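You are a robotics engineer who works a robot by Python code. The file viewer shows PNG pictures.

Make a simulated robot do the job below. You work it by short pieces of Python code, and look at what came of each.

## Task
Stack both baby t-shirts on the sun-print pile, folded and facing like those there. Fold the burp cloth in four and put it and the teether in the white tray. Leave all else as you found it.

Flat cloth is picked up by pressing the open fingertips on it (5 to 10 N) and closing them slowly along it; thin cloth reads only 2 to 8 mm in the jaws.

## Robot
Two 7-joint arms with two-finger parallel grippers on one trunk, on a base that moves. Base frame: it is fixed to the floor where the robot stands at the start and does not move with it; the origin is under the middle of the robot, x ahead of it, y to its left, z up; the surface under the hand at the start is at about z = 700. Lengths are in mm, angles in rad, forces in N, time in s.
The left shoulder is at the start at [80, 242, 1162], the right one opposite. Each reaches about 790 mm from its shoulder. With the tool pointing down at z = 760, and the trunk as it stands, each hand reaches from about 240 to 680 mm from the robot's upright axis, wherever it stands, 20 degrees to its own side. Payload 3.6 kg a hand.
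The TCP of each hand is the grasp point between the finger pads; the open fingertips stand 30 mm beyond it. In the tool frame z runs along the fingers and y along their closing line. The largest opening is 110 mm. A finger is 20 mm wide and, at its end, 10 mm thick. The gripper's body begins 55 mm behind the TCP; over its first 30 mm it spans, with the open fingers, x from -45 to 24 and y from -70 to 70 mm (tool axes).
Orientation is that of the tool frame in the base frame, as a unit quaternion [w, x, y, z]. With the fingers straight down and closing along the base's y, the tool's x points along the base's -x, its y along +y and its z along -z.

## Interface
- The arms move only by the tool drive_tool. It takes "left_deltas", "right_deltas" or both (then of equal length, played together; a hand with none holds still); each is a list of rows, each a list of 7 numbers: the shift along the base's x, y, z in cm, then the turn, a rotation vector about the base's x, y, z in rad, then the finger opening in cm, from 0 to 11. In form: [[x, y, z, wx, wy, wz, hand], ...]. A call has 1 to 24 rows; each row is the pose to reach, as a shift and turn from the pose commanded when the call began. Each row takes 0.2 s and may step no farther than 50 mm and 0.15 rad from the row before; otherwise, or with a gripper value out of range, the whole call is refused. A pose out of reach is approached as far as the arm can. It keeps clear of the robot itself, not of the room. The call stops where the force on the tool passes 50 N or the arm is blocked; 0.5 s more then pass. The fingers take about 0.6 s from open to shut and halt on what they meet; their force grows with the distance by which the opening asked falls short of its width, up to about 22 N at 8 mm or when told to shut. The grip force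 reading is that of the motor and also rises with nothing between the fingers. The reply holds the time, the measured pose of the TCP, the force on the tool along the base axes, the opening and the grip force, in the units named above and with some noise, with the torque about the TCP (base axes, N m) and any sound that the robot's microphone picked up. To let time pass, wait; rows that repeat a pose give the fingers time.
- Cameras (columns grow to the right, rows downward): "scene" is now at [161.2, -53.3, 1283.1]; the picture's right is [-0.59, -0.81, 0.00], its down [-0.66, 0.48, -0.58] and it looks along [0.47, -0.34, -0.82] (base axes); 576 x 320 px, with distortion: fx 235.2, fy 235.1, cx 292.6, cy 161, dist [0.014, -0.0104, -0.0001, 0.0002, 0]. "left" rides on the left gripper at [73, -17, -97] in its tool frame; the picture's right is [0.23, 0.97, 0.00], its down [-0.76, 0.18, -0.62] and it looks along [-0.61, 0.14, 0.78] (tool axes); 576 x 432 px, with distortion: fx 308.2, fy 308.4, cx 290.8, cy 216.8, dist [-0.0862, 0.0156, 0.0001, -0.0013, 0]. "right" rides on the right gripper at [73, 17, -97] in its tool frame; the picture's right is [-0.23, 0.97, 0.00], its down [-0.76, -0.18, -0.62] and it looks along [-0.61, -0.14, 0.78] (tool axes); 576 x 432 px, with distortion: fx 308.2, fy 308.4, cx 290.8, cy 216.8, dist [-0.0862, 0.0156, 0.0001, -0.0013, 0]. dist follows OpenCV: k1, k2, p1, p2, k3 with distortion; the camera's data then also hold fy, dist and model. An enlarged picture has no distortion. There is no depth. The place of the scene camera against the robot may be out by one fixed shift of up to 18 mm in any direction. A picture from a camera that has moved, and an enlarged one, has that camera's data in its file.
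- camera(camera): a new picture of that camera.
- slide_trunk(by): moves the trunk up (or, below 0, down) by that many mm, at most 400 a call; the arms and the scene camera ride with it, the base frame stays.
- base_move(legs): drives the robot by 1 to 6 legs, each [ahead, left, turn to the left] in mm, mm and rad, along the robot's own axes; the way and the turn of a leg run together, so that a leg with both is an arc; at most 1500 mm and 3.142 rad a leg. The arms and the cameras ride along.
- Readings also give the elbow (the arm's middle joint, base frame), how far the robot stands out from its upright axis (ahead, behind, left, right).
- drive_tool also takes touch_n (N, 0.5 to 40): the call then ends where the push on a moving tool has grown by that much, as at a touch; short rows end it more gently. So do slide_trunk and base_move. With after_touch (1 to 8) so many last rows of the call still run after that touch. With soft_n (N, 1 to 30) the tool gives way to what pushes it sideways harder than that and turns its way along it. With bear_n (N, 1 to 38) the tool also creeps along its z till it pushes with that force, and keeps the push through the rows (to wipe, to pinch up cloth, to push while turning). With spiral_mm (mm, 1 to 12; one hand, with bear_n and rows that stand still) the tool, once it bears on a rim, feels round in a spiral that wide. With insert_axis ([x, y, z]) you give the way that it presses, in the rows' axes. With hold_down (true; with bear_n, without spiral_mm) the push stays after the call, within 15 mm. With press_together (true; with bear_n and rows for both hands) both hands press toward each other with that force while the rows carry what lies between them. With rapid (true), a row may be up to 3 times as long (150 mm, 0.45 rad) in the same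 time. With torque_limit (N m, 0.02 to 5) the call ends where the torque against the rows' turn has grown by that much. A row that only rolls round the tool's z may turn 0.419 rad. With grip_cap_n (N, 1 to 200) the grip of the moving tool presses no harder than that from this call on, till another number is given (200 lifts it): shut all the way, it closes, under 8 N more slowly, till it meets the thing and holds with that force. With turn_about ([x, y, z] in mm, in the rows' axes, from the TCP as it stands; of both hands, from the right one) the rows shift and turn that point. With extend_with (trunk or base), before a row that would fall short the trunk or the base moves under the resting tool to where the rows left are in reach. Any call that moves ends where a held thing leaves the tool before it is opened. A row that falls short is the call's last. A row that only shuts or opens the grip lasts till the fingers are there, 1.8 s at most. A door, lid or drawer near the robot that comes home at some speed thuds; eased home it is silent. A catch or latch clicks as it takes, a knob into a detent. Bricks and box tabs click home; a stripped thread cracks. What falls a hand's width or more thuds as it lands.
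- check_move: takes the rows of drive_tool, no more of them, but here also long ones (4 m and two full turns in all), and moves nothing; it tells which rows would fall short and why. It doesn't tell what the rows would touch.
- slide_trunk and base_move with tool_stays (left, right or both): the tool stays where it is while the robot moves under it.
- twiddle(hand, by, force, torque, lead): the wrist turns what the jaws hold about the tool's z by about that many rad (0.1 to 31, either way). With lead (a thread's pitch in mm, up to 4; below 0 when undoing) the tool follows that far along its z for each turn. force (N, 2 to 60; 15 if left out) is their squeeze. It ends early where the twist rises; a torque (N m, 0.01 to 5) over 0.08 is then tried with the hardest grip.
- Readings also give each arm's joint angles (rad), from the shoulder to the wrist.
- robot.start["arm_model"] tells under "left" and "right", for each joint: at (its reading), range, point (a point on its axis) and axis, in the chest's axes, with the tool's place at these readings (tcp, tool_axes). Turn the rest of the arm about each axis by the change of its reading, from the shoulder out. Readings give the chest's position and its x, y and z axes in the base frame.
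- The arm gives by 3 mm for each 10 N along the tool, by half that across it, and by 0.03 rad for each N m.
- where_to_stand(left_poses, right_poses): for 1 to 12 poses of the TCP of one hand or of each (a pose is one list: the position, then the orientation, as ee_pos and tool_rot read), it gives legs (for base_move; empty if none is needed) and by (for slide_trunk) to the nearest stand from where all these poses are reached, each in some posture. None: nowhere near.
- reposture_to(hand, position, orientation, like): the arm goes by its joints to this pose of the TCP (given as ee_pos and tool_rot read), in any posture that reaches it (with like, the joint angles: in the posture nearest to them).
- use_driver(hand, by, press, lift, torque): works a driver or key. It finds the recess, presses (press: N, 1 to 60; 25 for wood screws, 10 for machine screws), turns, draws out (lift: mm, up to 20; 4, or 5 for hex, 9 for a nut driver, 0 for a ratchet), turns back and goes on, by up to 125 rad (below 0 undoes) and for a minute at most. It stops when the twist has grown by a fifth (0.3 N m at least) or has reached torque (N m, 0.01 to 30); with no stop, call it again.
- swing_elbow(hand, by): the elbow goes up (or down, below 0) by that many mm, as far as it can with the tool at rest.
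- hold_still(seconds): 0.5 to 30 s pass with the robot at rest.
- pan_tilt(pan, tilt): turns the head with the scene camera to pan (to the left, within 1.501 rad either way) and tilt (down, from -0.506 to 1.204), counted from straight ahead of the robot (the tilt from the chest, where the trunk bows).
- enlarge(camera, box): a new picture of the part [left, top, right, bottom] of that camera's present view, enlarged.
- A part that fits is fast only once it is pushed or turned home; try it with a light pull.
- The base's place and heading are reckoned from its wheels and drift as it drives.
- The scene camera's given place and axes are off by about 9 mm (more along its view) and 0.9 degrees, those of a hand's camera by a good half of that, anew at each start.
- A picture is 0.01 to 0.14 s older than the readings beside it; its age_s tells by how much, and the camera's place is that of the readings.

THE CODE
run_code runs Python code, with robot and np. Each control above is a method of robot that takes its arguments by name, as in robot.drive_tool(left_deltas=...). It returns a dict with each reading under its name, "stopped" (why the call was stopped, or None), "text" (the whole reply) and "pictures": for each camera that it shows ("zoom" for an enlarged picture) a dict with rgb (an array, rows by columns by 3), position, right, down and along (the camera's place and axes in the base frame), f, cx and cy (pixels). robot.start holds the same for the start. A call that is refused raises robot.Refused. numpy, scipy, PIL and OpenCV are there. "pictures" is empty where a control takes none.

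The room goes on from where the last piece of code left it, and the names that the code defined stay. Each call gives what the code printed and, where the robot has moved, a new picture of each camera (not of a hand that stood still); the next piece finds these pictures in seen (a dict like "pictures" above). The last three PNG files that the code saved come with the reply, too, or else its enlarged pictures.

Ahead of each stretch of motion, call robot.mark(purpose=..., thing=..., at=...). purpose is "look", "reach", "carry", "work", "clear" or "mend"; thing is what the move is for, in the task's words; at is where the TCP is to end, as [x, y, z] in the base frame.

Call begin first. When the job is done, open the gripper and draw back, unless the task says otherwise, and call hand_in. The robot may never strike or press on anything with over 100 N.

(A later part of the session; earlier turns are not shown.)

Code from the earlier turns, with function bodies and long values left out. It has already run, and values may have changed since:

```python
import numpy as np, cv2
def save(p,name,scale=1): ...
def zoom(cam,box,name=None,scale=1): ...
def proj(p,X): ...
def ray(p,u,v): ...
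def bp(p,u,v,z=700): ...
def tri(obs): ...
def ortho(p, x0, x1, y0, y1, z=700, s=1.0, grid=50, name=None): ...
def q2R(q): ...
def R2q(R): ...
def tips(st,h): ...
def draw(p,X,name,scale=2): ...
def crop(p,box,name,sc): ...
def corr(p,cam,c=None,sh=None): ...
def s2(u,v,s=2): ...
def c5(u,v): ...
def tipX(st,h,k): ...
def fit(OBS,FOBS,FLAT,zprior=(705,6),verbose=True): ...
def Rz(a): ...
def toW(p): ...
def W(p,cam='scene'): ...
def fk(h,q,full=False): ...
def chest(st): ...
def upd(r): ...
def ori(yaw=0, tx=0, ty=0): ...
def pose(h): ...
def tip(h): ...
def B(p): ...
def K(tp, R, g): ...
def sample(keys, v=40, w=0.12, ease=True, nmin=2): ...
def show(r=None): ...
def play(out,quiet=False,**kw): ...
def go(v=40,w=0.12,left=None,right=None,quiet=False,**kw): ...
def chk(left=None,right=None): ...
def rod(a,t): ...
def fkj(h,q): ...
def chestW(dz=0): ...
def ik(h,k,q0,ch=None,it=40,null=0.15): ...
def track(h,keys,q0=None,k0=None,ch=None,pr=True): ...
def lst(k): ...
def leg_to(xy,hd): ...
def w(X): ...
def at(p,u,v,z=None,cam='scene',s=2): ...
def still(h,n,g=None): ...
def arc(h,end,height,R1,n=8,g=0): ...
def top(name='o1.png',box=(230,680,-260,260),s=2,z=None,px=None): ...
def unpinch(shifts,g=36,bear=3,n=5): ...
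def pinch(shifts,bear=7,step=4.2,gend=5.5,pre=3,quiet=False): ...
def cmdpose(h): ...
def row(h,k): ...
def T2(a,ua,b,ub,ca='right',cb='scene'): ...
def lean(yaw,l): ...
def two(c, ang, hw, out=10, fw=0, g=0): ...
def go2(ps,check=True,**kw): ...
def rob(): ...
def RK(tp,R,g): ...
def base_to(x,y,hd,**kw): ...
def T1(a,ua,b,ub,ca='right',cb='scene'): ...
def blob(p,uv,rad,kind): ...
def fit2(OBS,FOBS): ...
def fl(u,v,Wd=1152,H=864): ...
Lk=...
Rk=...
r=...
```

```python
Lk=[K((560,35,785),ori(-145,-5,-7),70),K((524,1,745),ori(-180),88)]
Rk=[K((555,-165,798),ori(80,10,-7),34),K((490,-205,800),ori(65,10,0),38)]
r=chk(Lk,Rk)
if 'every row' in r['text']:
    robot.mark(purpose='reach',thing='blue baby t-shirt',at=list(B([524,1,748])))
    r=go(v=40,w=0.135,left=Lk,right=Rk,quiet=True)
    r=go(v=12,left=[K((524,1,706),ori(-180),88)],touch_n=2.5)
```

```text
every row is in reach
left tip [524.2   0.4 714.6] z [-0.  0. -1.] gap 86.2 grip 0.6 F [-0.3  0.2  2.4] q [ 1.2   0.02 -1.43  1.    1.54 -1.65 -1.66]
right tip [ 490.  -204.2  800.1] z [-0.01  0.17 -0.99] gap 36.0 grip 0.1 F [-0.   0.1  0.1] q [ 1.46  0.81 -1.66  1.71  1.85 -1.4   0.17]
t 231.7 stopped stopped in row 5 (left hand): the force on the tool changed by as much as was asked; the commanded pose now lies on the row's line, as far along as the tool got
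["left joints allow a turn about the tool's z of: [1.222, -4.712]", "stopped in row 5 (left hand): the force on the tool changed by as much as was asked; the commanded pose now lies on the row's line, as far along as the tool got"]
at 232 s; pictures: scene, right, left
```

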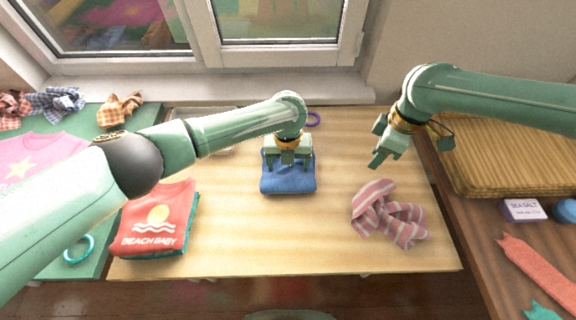

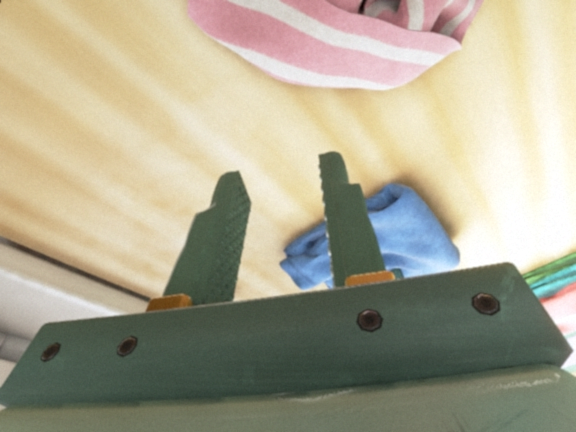

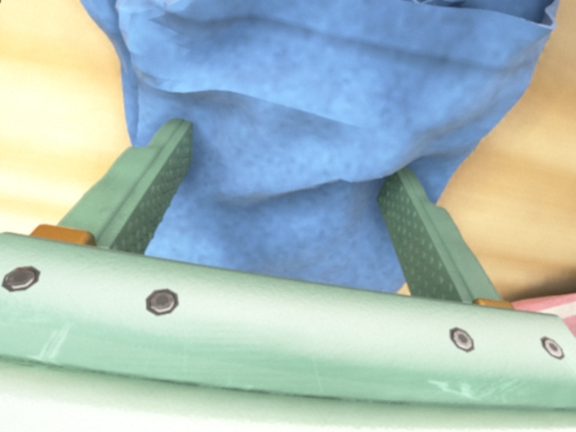

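```python
z0=tip('left')[2]
Lk=[K((524-74*t,60*t,z0),ori(-180+156*t),88) for t in (1/3,2/3,1)]
r=chk(Lk)
if 'every row' in r['text']:
    robot.mark(purpose='work',thing='blue baby t-shirt',at=list(B([450,60,744])))
    r=go(v=14,w=0.135,left=Lk,bear_n=3)
    zz=top(box=(280,650,-150,250),s=2.4,z=715)
```

```text
every row is in reach
left tip [449.7  60.4 713.6] z [ 0. -0. -1.] gap 88.0 grip 0.1 F [-0.6 -0.3  2.8] q [ 1.08  0.34 -1.42  1.54  1.5  -1.76  1.32]
right tip [ 490.1 -204.3  800.1] z [-0.01  0.17 -0.99] gap 36.0 grip 0.0 F [0. 0. 0.] q [ 1.46  0.81 -1.66  1.71  1.85 -1.4   0.17]
t 236.6 stopped None
["left joints allow a turn about the tool's z of: [4.189, -1.745]"]
at 237 s; pictures: scene, left, o1.png
```

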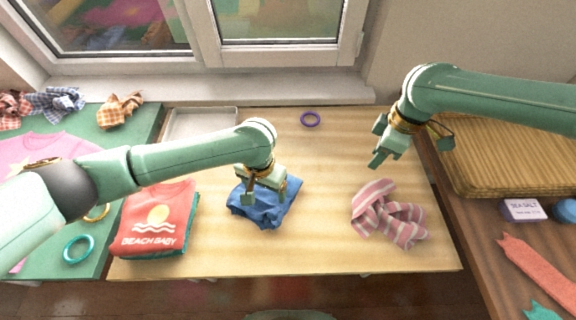

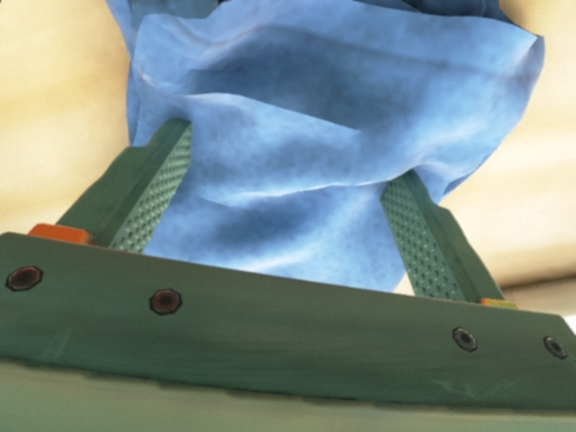

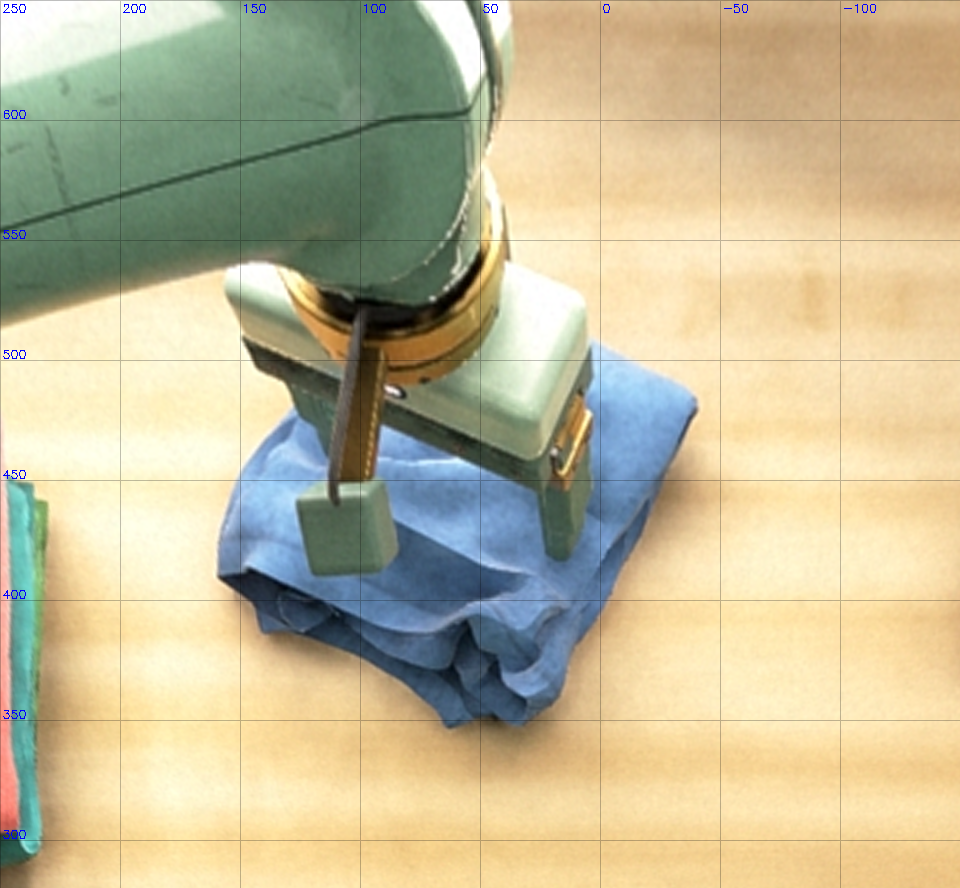

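```python
kL,kR=two((506,34,755),-28,48,10,6,38)
Lk=[K((452,63,752),ori(-26),84),K((490,95,772),ori(-75,-7,3),55),kL]
Rk=[K((490,-175,800),ori(65,10,0),38),K((486,-85,785),ori(63,10,2),38),kR]
r=chk(Lk,Rk)
if 'every row' in r['text']:
    robot.mark(purpose='reach',thing='blue baby t-shirt',at=list(B(kL[0])))
    r=go(v=36,w=0.135,left=Lk,right=Rk)
    zz=top(box=(330,620,-110,200),s=3,z=712)
    pl=robot.camera(camera='left')['pictures']['left'];pr_=robot.camera(camera='right')['pictures']['right']
    ortho(W(pl,'left'),440,620,0,190,z=710,s=4,name='o2.png')
    ortho(W(pr_,'right'),400,580,-110,80,z=710,s=4,name='o3.png')
```

```text
every row is in reach
left tip [528.4  76.7 754.7] z [-0.18 -0.11 -0.98] gap 39.2 grip 0.1 F [-0.4 -0.   0.1] q [ 1.18  0.22 -1.21  1.09  1.8  -1.88 -0.69]
right tip [483.8  -8.  754.8] z [-0.01  0.2  -0.98] gap 36.0 grip 0.0 F [ 0.   0.2 -0.1] q [ 1.38  0.29 -1.68  1.45  1.71 -1.34  0.49]
t 240.3 stopped None
["left joints allow a turn about the tool's z of: [2.269, -3.84]", "right joints allow a turn about the tool's z of: [2.967, -3.491]"]
at 240 s; pictures: scene, right, left, o1.png, o2.png, o3.png
```

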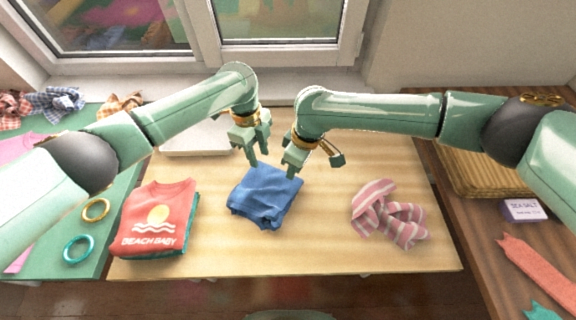

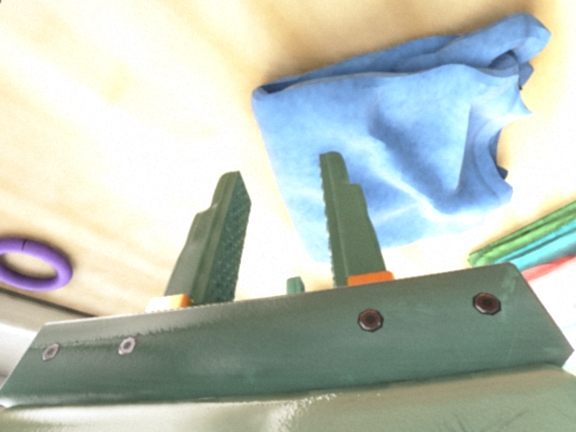

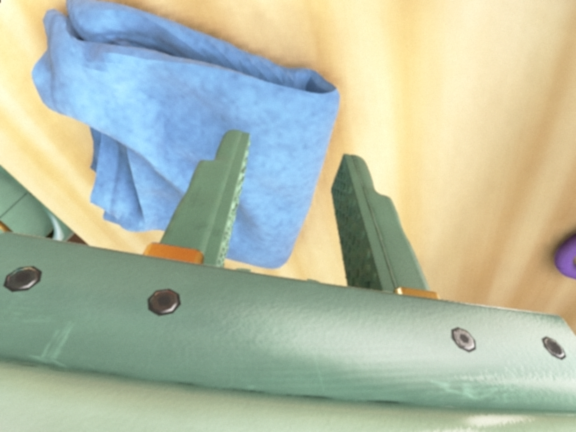

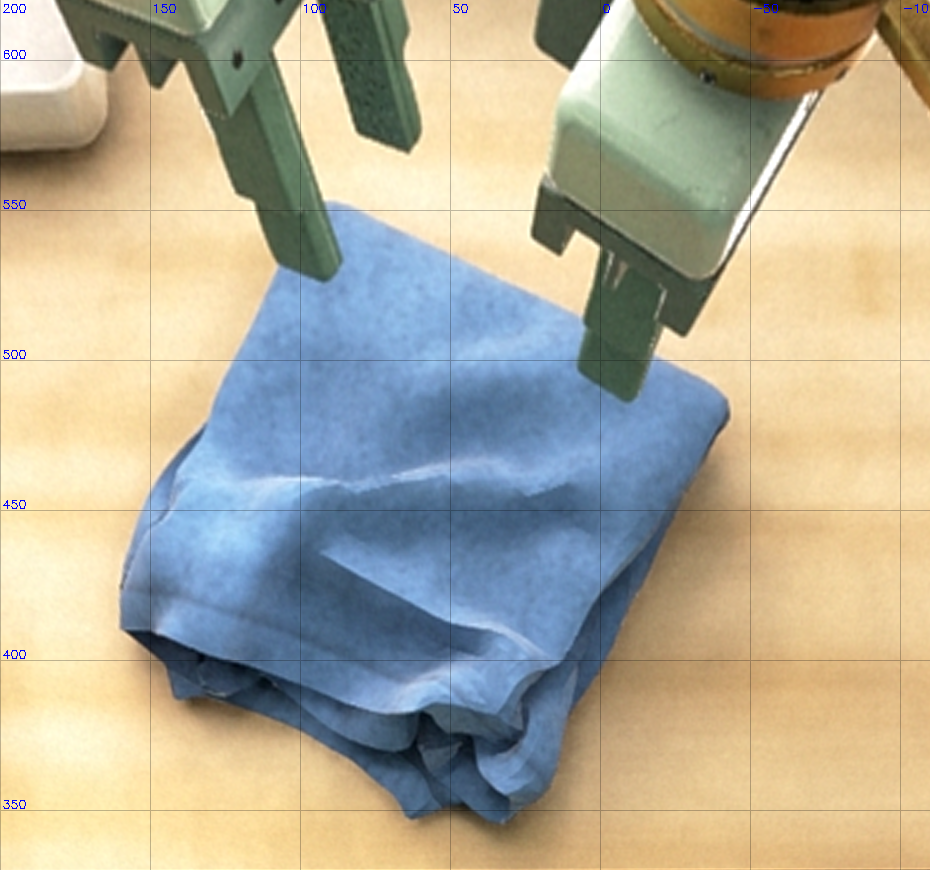

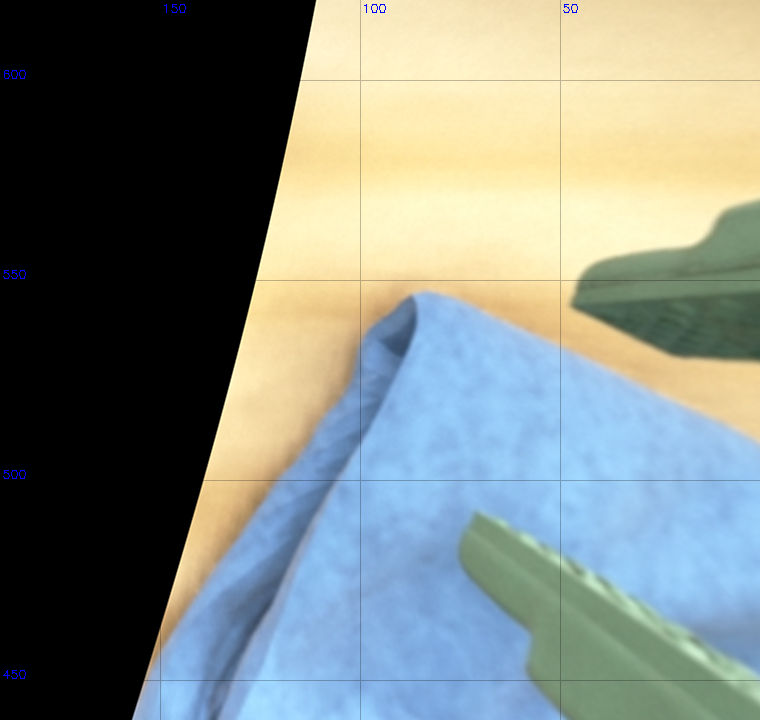

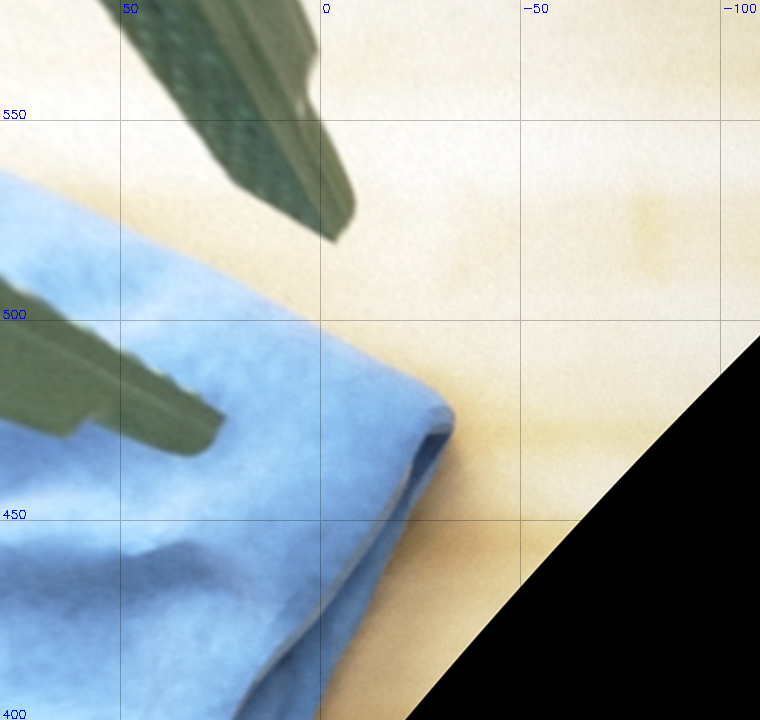

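```python
ang=-27;nn=np.array([np.cos(np.radians(ang)),np.sin(np.radians(ang)),0])
kL=two(np.array([501.5,34.2,712])+3*nn,ang,48,10,8,38)[0];kR=two(np.array([501.5,34.2,712])-2*nn,ang,48,10,8,40)[1]
r=go(v=20,left=[kL],right=[kR],quiet=True)
robot.mark(purpose='work',thing='blue baby t-shirt',at=list(B(kL[0])))
r=pinch({'left':list(-nn),'right':list(-nn)},step=3.8,gend=10)
a=zoom('right',[170,30,400,260],'r.png',1);b=zoom('left',[180,20,420,260],'l.png',1)
```

```text
left tip [511.8  81.  711.6] z [-0.19 -0.1  -0.98] gap 8.0 grip 19.2 F [ 1.5 -1.5  7.2] q [ 1.11  0.22 -1.22  1.04  1.71 -1.8  -0.73]
right tip [462.9   1.3 708.7] z [-0.04  0.22 -0.98] gap 7.6 grip 8.0 F [ 2.  -0.4  6.4] q [ 1.28  0.25 -1.69  1.38  1.64 -1.27  0.43]
t 244.3 stopped None
["left joints allow a turn about the tool's z of: [2.269, -3.84]", "right joints allow a turn about the tool's z of: [2.618, -3.316]"]
at 244 s; pictures: scene, right, left, r.png, l.png
```

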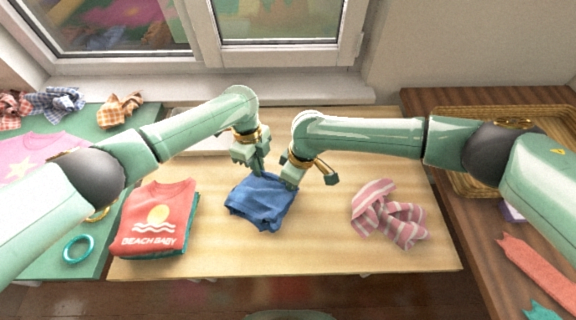

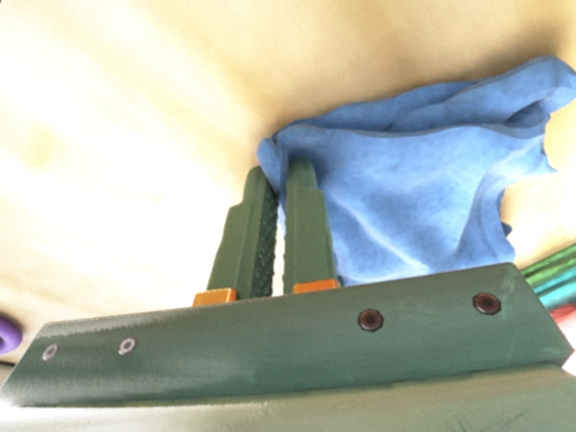

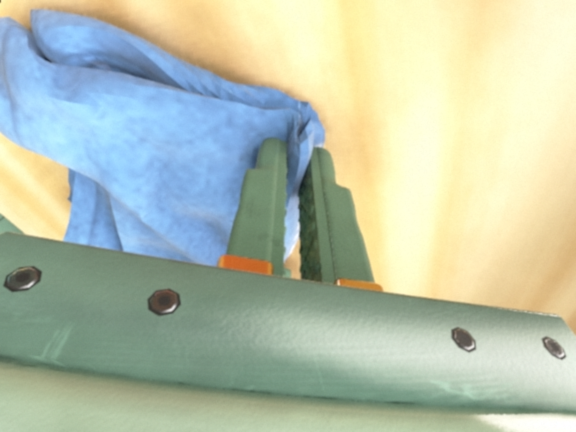

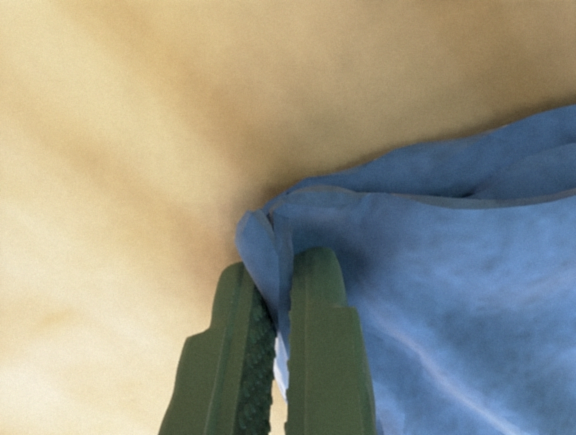

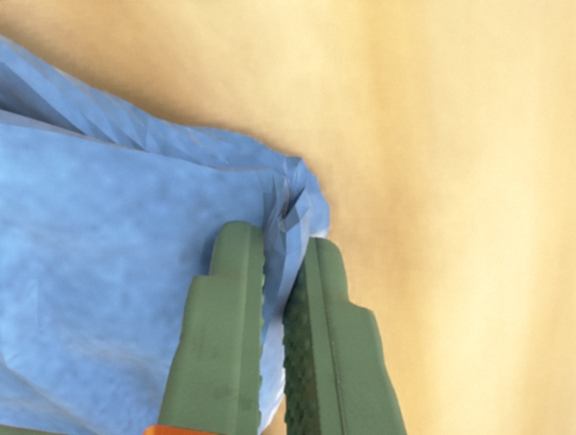

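```python
zpile0=top(box=(230,560,170,450),s=3,z=762)
ppile0=robot.camera(camera='scene')['pictures']['scene']
save(zpile0,'s.png',2)
print(W(zpile0)['position'], rob())
```

```text
[ 171.773  -10.963 1281.983] (array([ 1.125, -4.974,  0.   ]), np.float64(-0.07949457785641323))
at 248 s; pictures: o1.png, s.png
```

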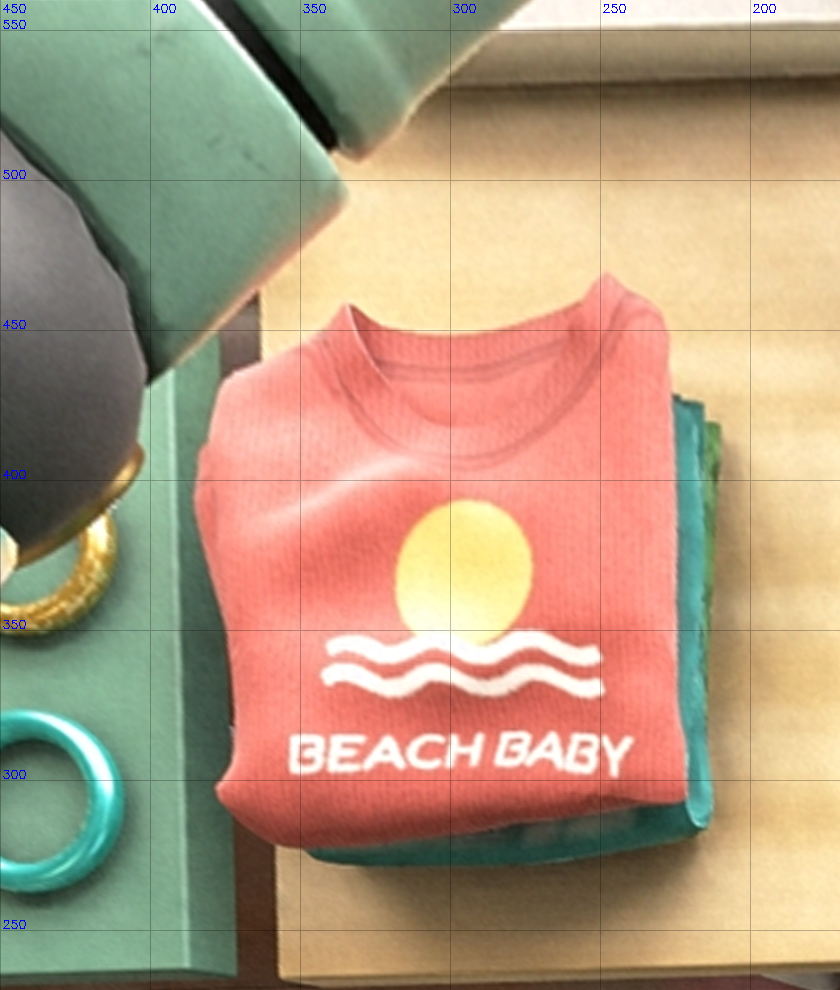

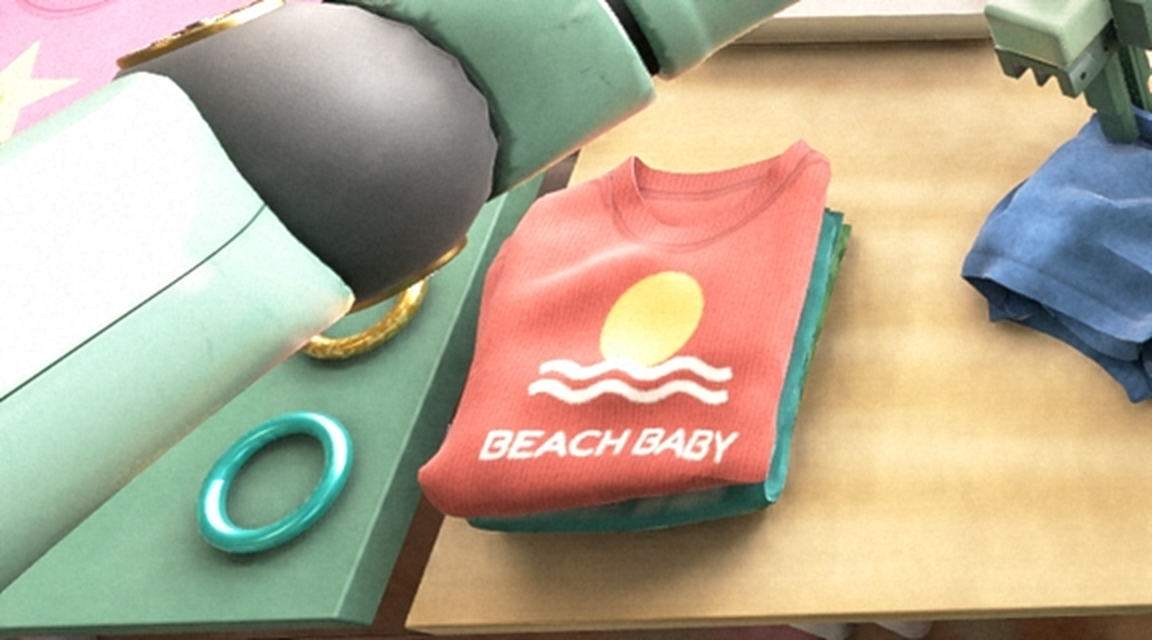

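```python
ps=[two((489,40,765),-27,47,10,2),two((520,29,855),-28.5,47,10,-10),two((572,14,940),-30,47,10,-22)]
robot.mark(purpose='carry',thing='blue baby t-shirt',at=list(B(ps[-1][0][0])))
r=go2(ps,v=32)
b=zoom('scene',[200,20,400,200],'s.png',1.5)
```

```text
left tip [595.1  55.9 938.8] z [ 0.23 -0.33 -0.92] gap 7.2 grip 17.9 F [-0.2 -0.3 -0.1] q [ 1.34  0.39 -1.04  1.5   1.72 -1.78 -0.6 ]
right tip [548. -27. 939.] z [ 0.4  -0.04 -0.91] gap 7.0 grip 7.9 F [0.1 0.1 0. ] q [ 1.8   0.26 -1.72  1.69  1.72 -1.72  0.95]
t 250.4 stopped None
["left joints allow a turn about the tool's z of: [2.443, -3.665]", "right joints allow a turn about the tool's z of: [2.094, -4.014]"]
at 250 s; pictures: scene, right, left, s.png
```

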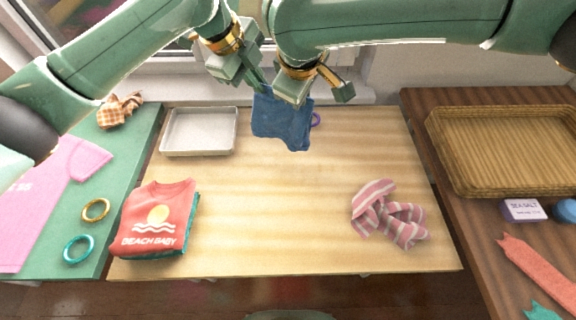

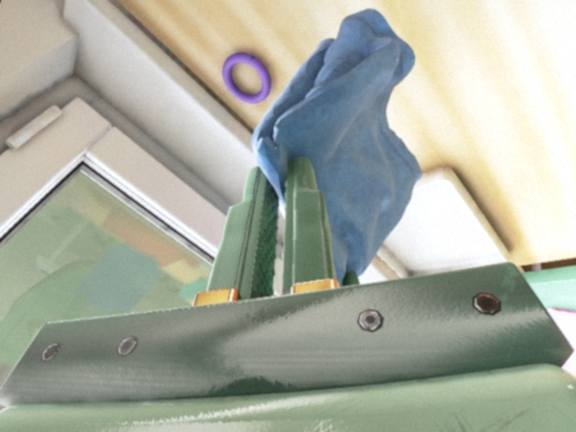

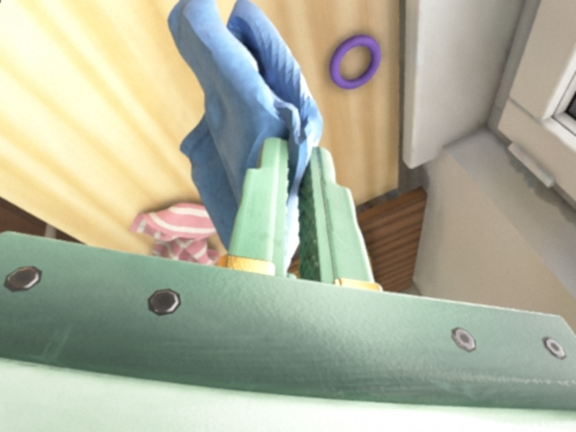

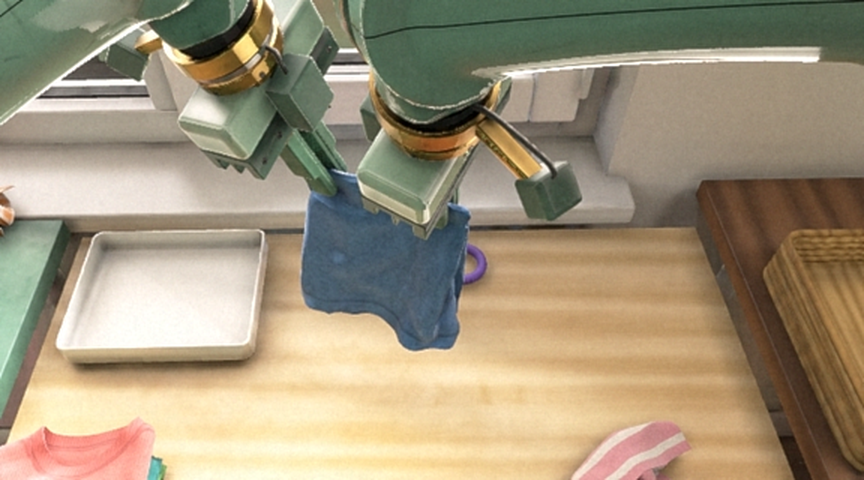

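```python
sc=seen['scene'];rc=seen['right'];lc=seen['left']
print(T1(rc,(368,10),sc,(296,151),'right','scene'))
print(T1(rc,(412,55),sc,(289,149),'right','scene'))
print(T1(lc,(178,3),sc,(253,134),'left','scene'))
print(T1(lc,(186,150),sc,(300,150),'left','scene'))
print(T1(rc,(420,178),sc,(252,133),'right','scene'))
```

```text
(array([530.4, -29.8, 781.3]), [10.0, 10.0])
(array([506.4,  -5.4, 826.6]), [2.9, 2.9])
(array([571.5,  91.1, 807.7]), [0.7, 0.7])
(array([520. , -25.4, 799.8]), [6.8, 6.8])
(array([552.5,  88. , 828.2]), [3.8, 3.8])
at 250 s; pictures: none, as the robot has not moved
```

```python
robot.mark(purpose='carry',thing='blue baby t-shirt',at=list(B([485,298,968])))
r=upd(robot.base_move(legs=[[0,0,float(np.radians(30))]]));show(r);print(rob())
zpile1=top(box=(230,560,170,450),s=3,z=762)
save(zpile1,'s.png',2)
print(W(zpile1)['position'])
```

```text
left tip [487.9 343.4 939.2] z [ 0.37 -0.17 -0.92] gap 7.2 grip 18.0 F [-0.  -0.5 -0.1] q [ 1.34  0.39 -1.04  1.5   1.72 -1.78 -0.6 ]
right tip [488.2 248.  938.7] z [ 0.37  0.16 -0.91] gap 7.0 grip 7.6 F [ 0.2 -0.2  0.4] q [ 1.8   0.26 -1.72  1.69  1.72 -1.72  0.96]
t 252.4 stopped None
(array([ 0.285, -3.148,  0.   ]), np.float64(29.714310768946397))
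[ 149.671   72.598 1281.888]
at 252 s; pictures: scene, right, left, o1.png, s.png
```

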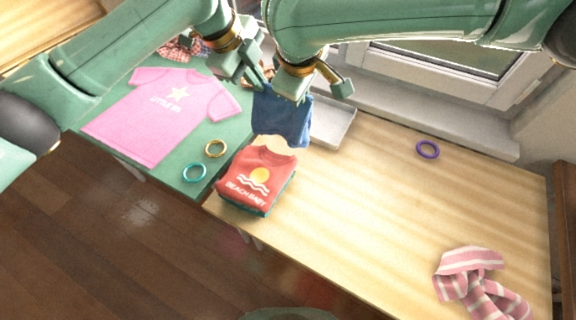

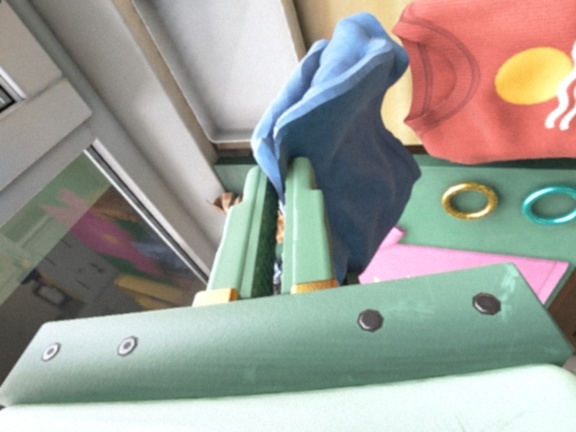

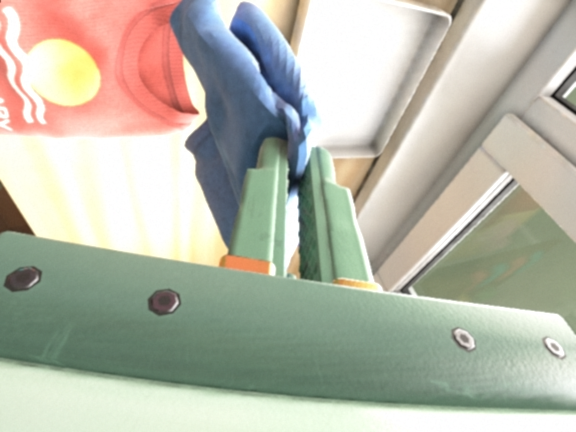

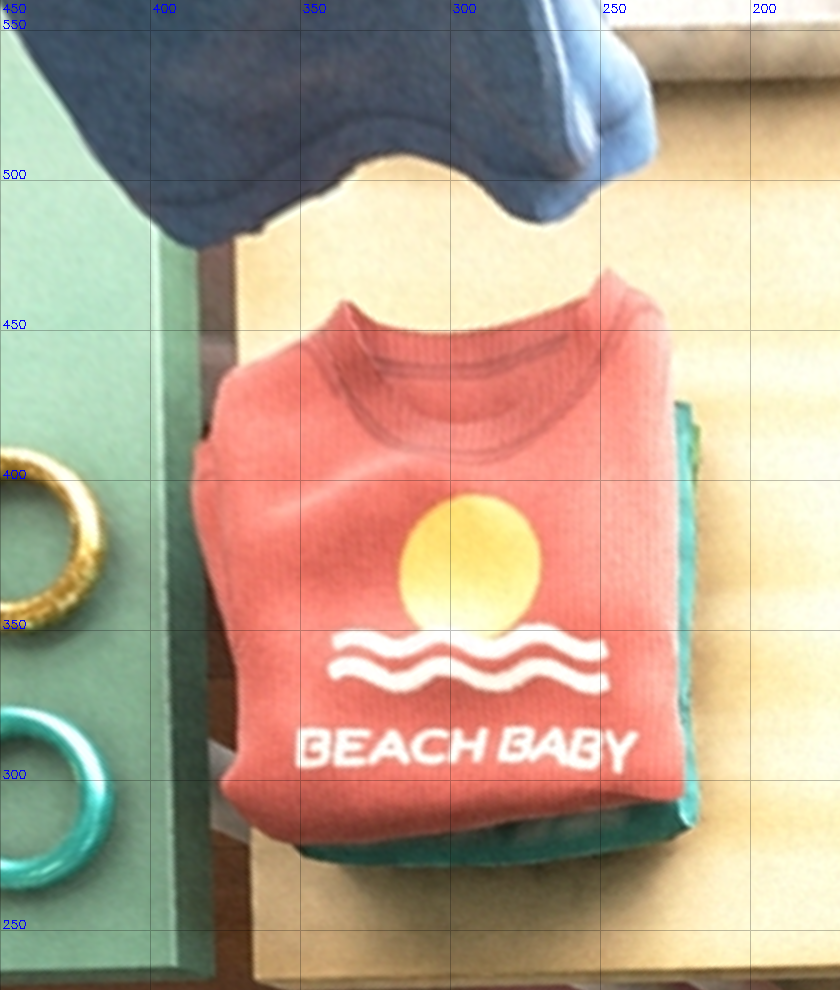

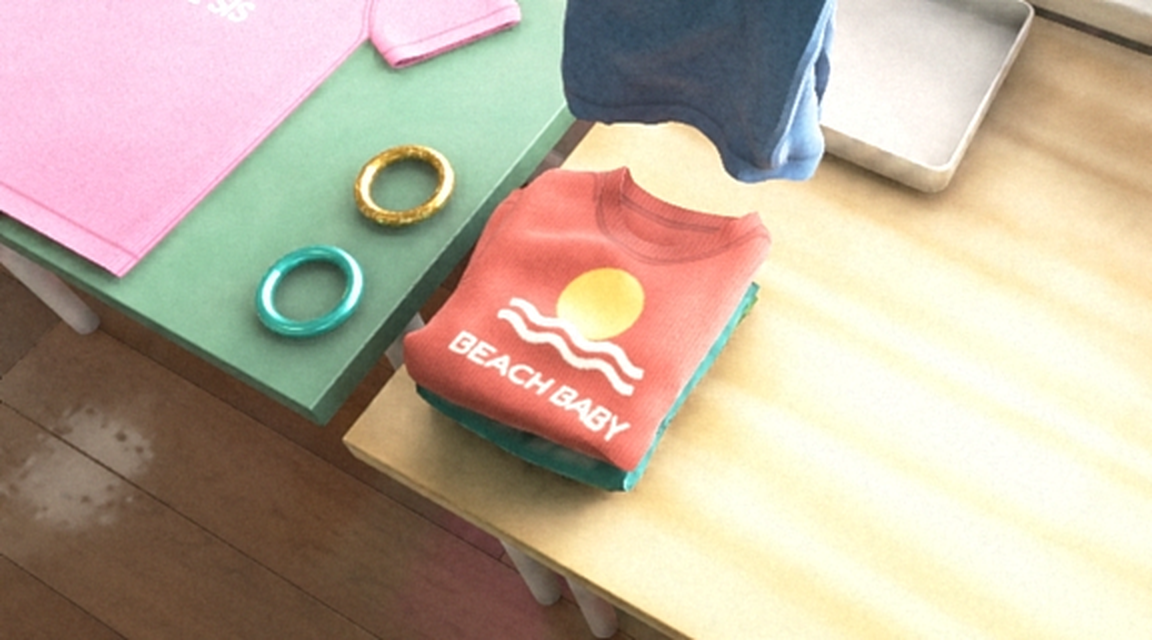

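```python
sc=seen['scene'];rc=seen['right'];lc=seen['left']
print('sun',T1(lc,(64,72),rc,(533,75),'left','right'),T1(lc,(64,72),sc,(260,176),'left','scene'),T1(rc,(533,75),sc,(260,176),'right','scene'))
print('collar R',T1(lc,(198,115),rc,(392,30),'left','right'))
print('neck',T1(lc,(116,62),rc,(481,72),'left','right'))
print('wave R end',T1(lc,(45,123),sc,(267,192),'left','scene'))
a=zoom('right',[280,0,576,200],'r.png',2);b=zoom('left',[0,0,330,220],'l.png',2)
```

```text
sun (array([362.9, 291.1, 765. ]), [5.4, 5.4]) (array([368.1, 290.6, 762.9]), [0.2, 0.2]) (array([361.1, 283.6, 780.3]), [0.3, 0.3])
collar R (array([468. , 251.3, 758.6]), [5.3, 5.3])
neck (array([399. , 294.6, 750.1]), [6.4, 6.4])
wave R end (array([341.2, 248. , 765.7]), [3.1, 3.1])
at 254 s; pictures: r.png, l.png
```

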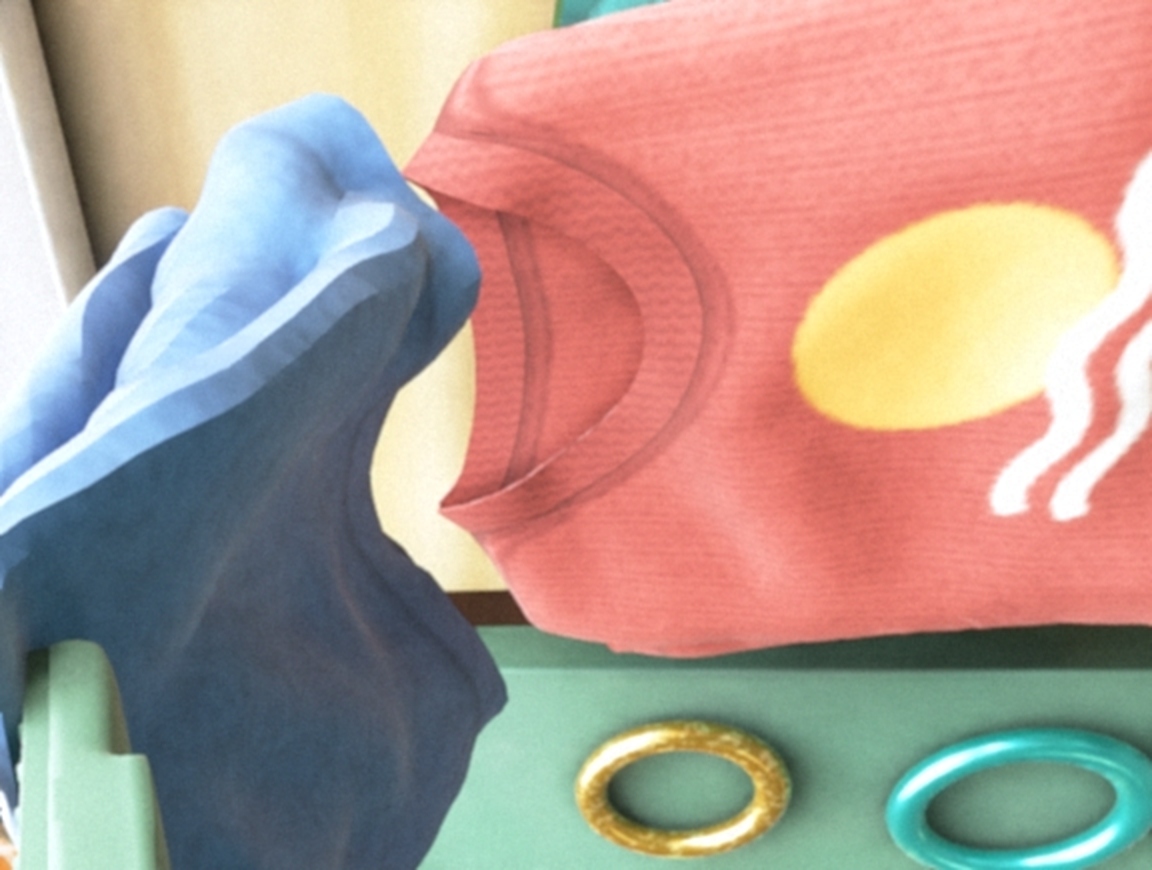

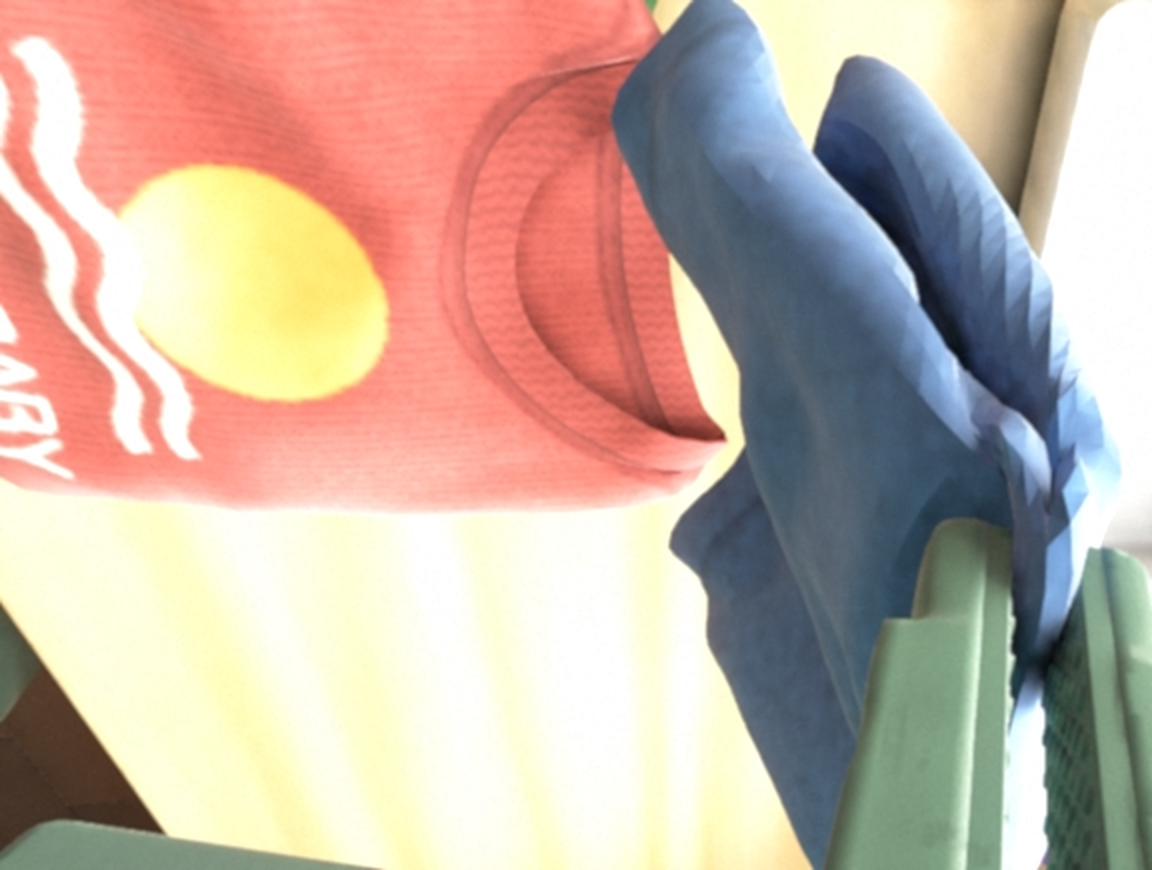

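```python
yc=297
ps=[two((492,yc,918),0,47,10,-23),two((462,yc,896),0,47,10,-27),two((425,yc,870),0,47,10,-31),two((385,yc,839),0,47,10,-34),two((346,yc,808),0,47,10,-37),two((320,yc,788),0,47,10,-38)]
robot.mark(purpose='carry',thing='blue baby t-shirt',at=list(B([302,yc,812])))
r=go2(ps,v=20)
zz=top(box=(230,560,170,450),s=3,z=785)
```

```text
left tip [319.6 343.9 787.9] z [ 0.61 -0.16 -0.77] gap 7.2 grip 17.8 F [ 0.5 -0.3  0.2] q [ 0.59  0.91 -0.96  2.14  0.94 -1.07 -0.72]
right tip [319.4 250.7 788.8] z [ 0.61  0.16 -0.77] gap 6.8 grip 7.5 F [0.6 0.3 0.7] q [ 1.5  -0.22 -2.07  1.72  1.46 -2.06  1.78]
t 257.6 stopped None
["left joints allow a turn about the tool's z of: [3.491, -4.363]", "right joints allow a turn about the tool's z of: [1.222, -4.712]"]
at 258 s; pictures: scene, right, left, o1.png
```

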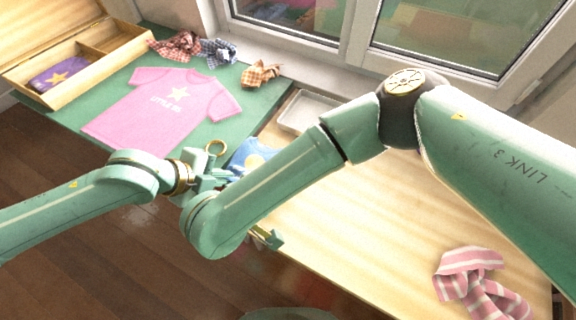

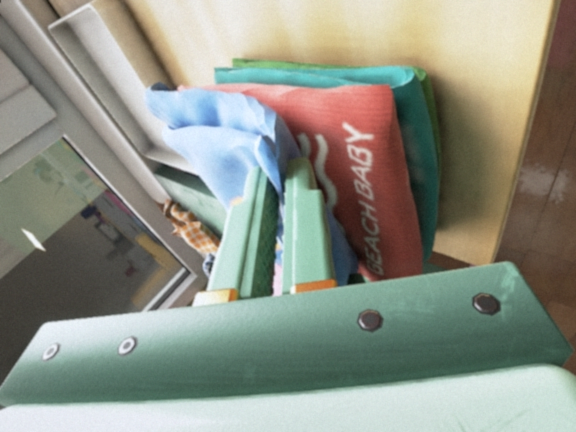

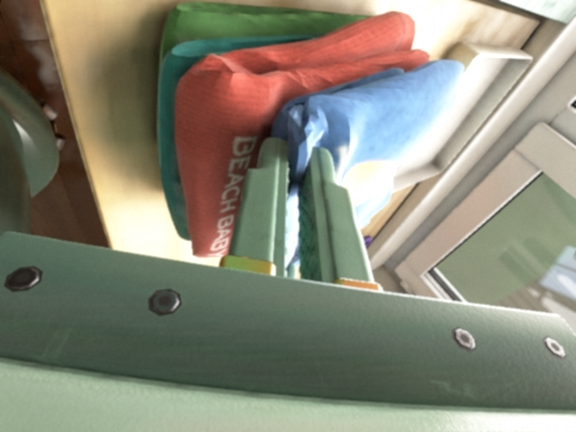

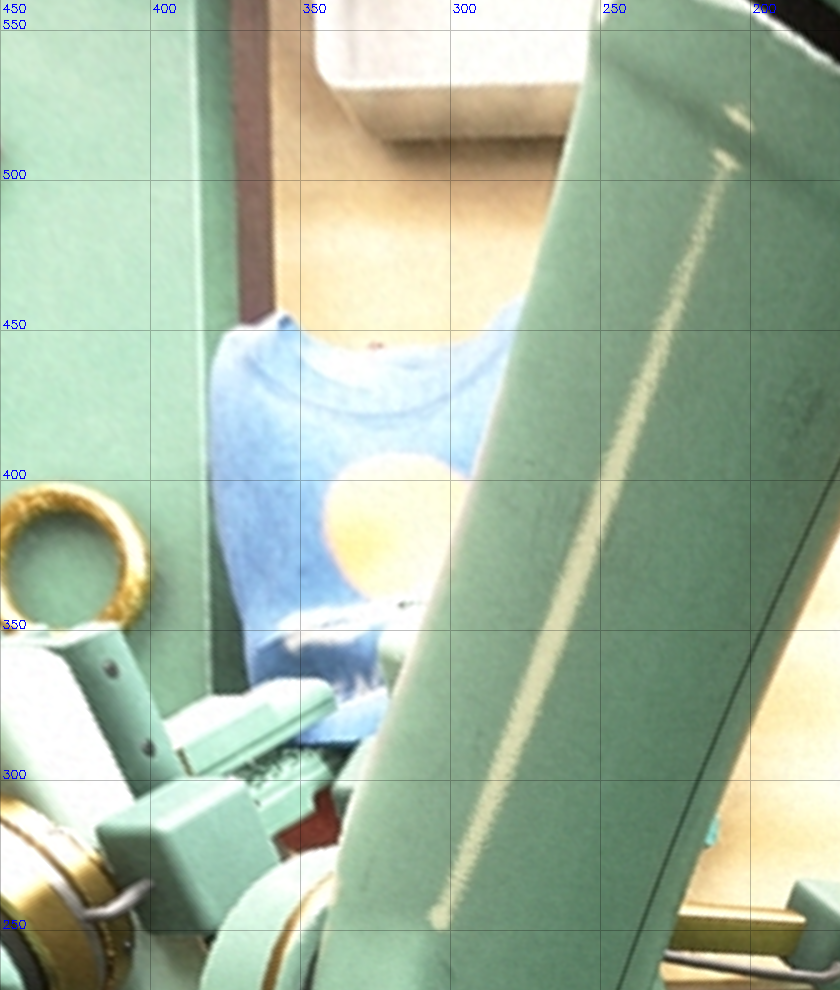

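```python
sc=seen['scene'];rc=seen['right'];lc=seen['left']
def oS(p,x,y,z): return tuple(proj(W(p),[[x,y,z]])[0])
print('sun',T1(lc,(370,180),sc,oS(sc,385,318,785),'left','scene'))
print('shoulder L',T1(lc,(460,62),sc,oS(sc,449,375,785),'left','scene'))
a=zoom('right',[130,50,370,230],'r.png',2);b=zoom('left',[240,0,520,240],'l.png',2)
```

```text
sun (array([384.2, 316.8, 791. ]), [2.2, 2.2])
shoulder L (array([457.3, 383.2, 770.1]), [0.8, 0.8])
at 261 s; pictures: r.png, l.png
```

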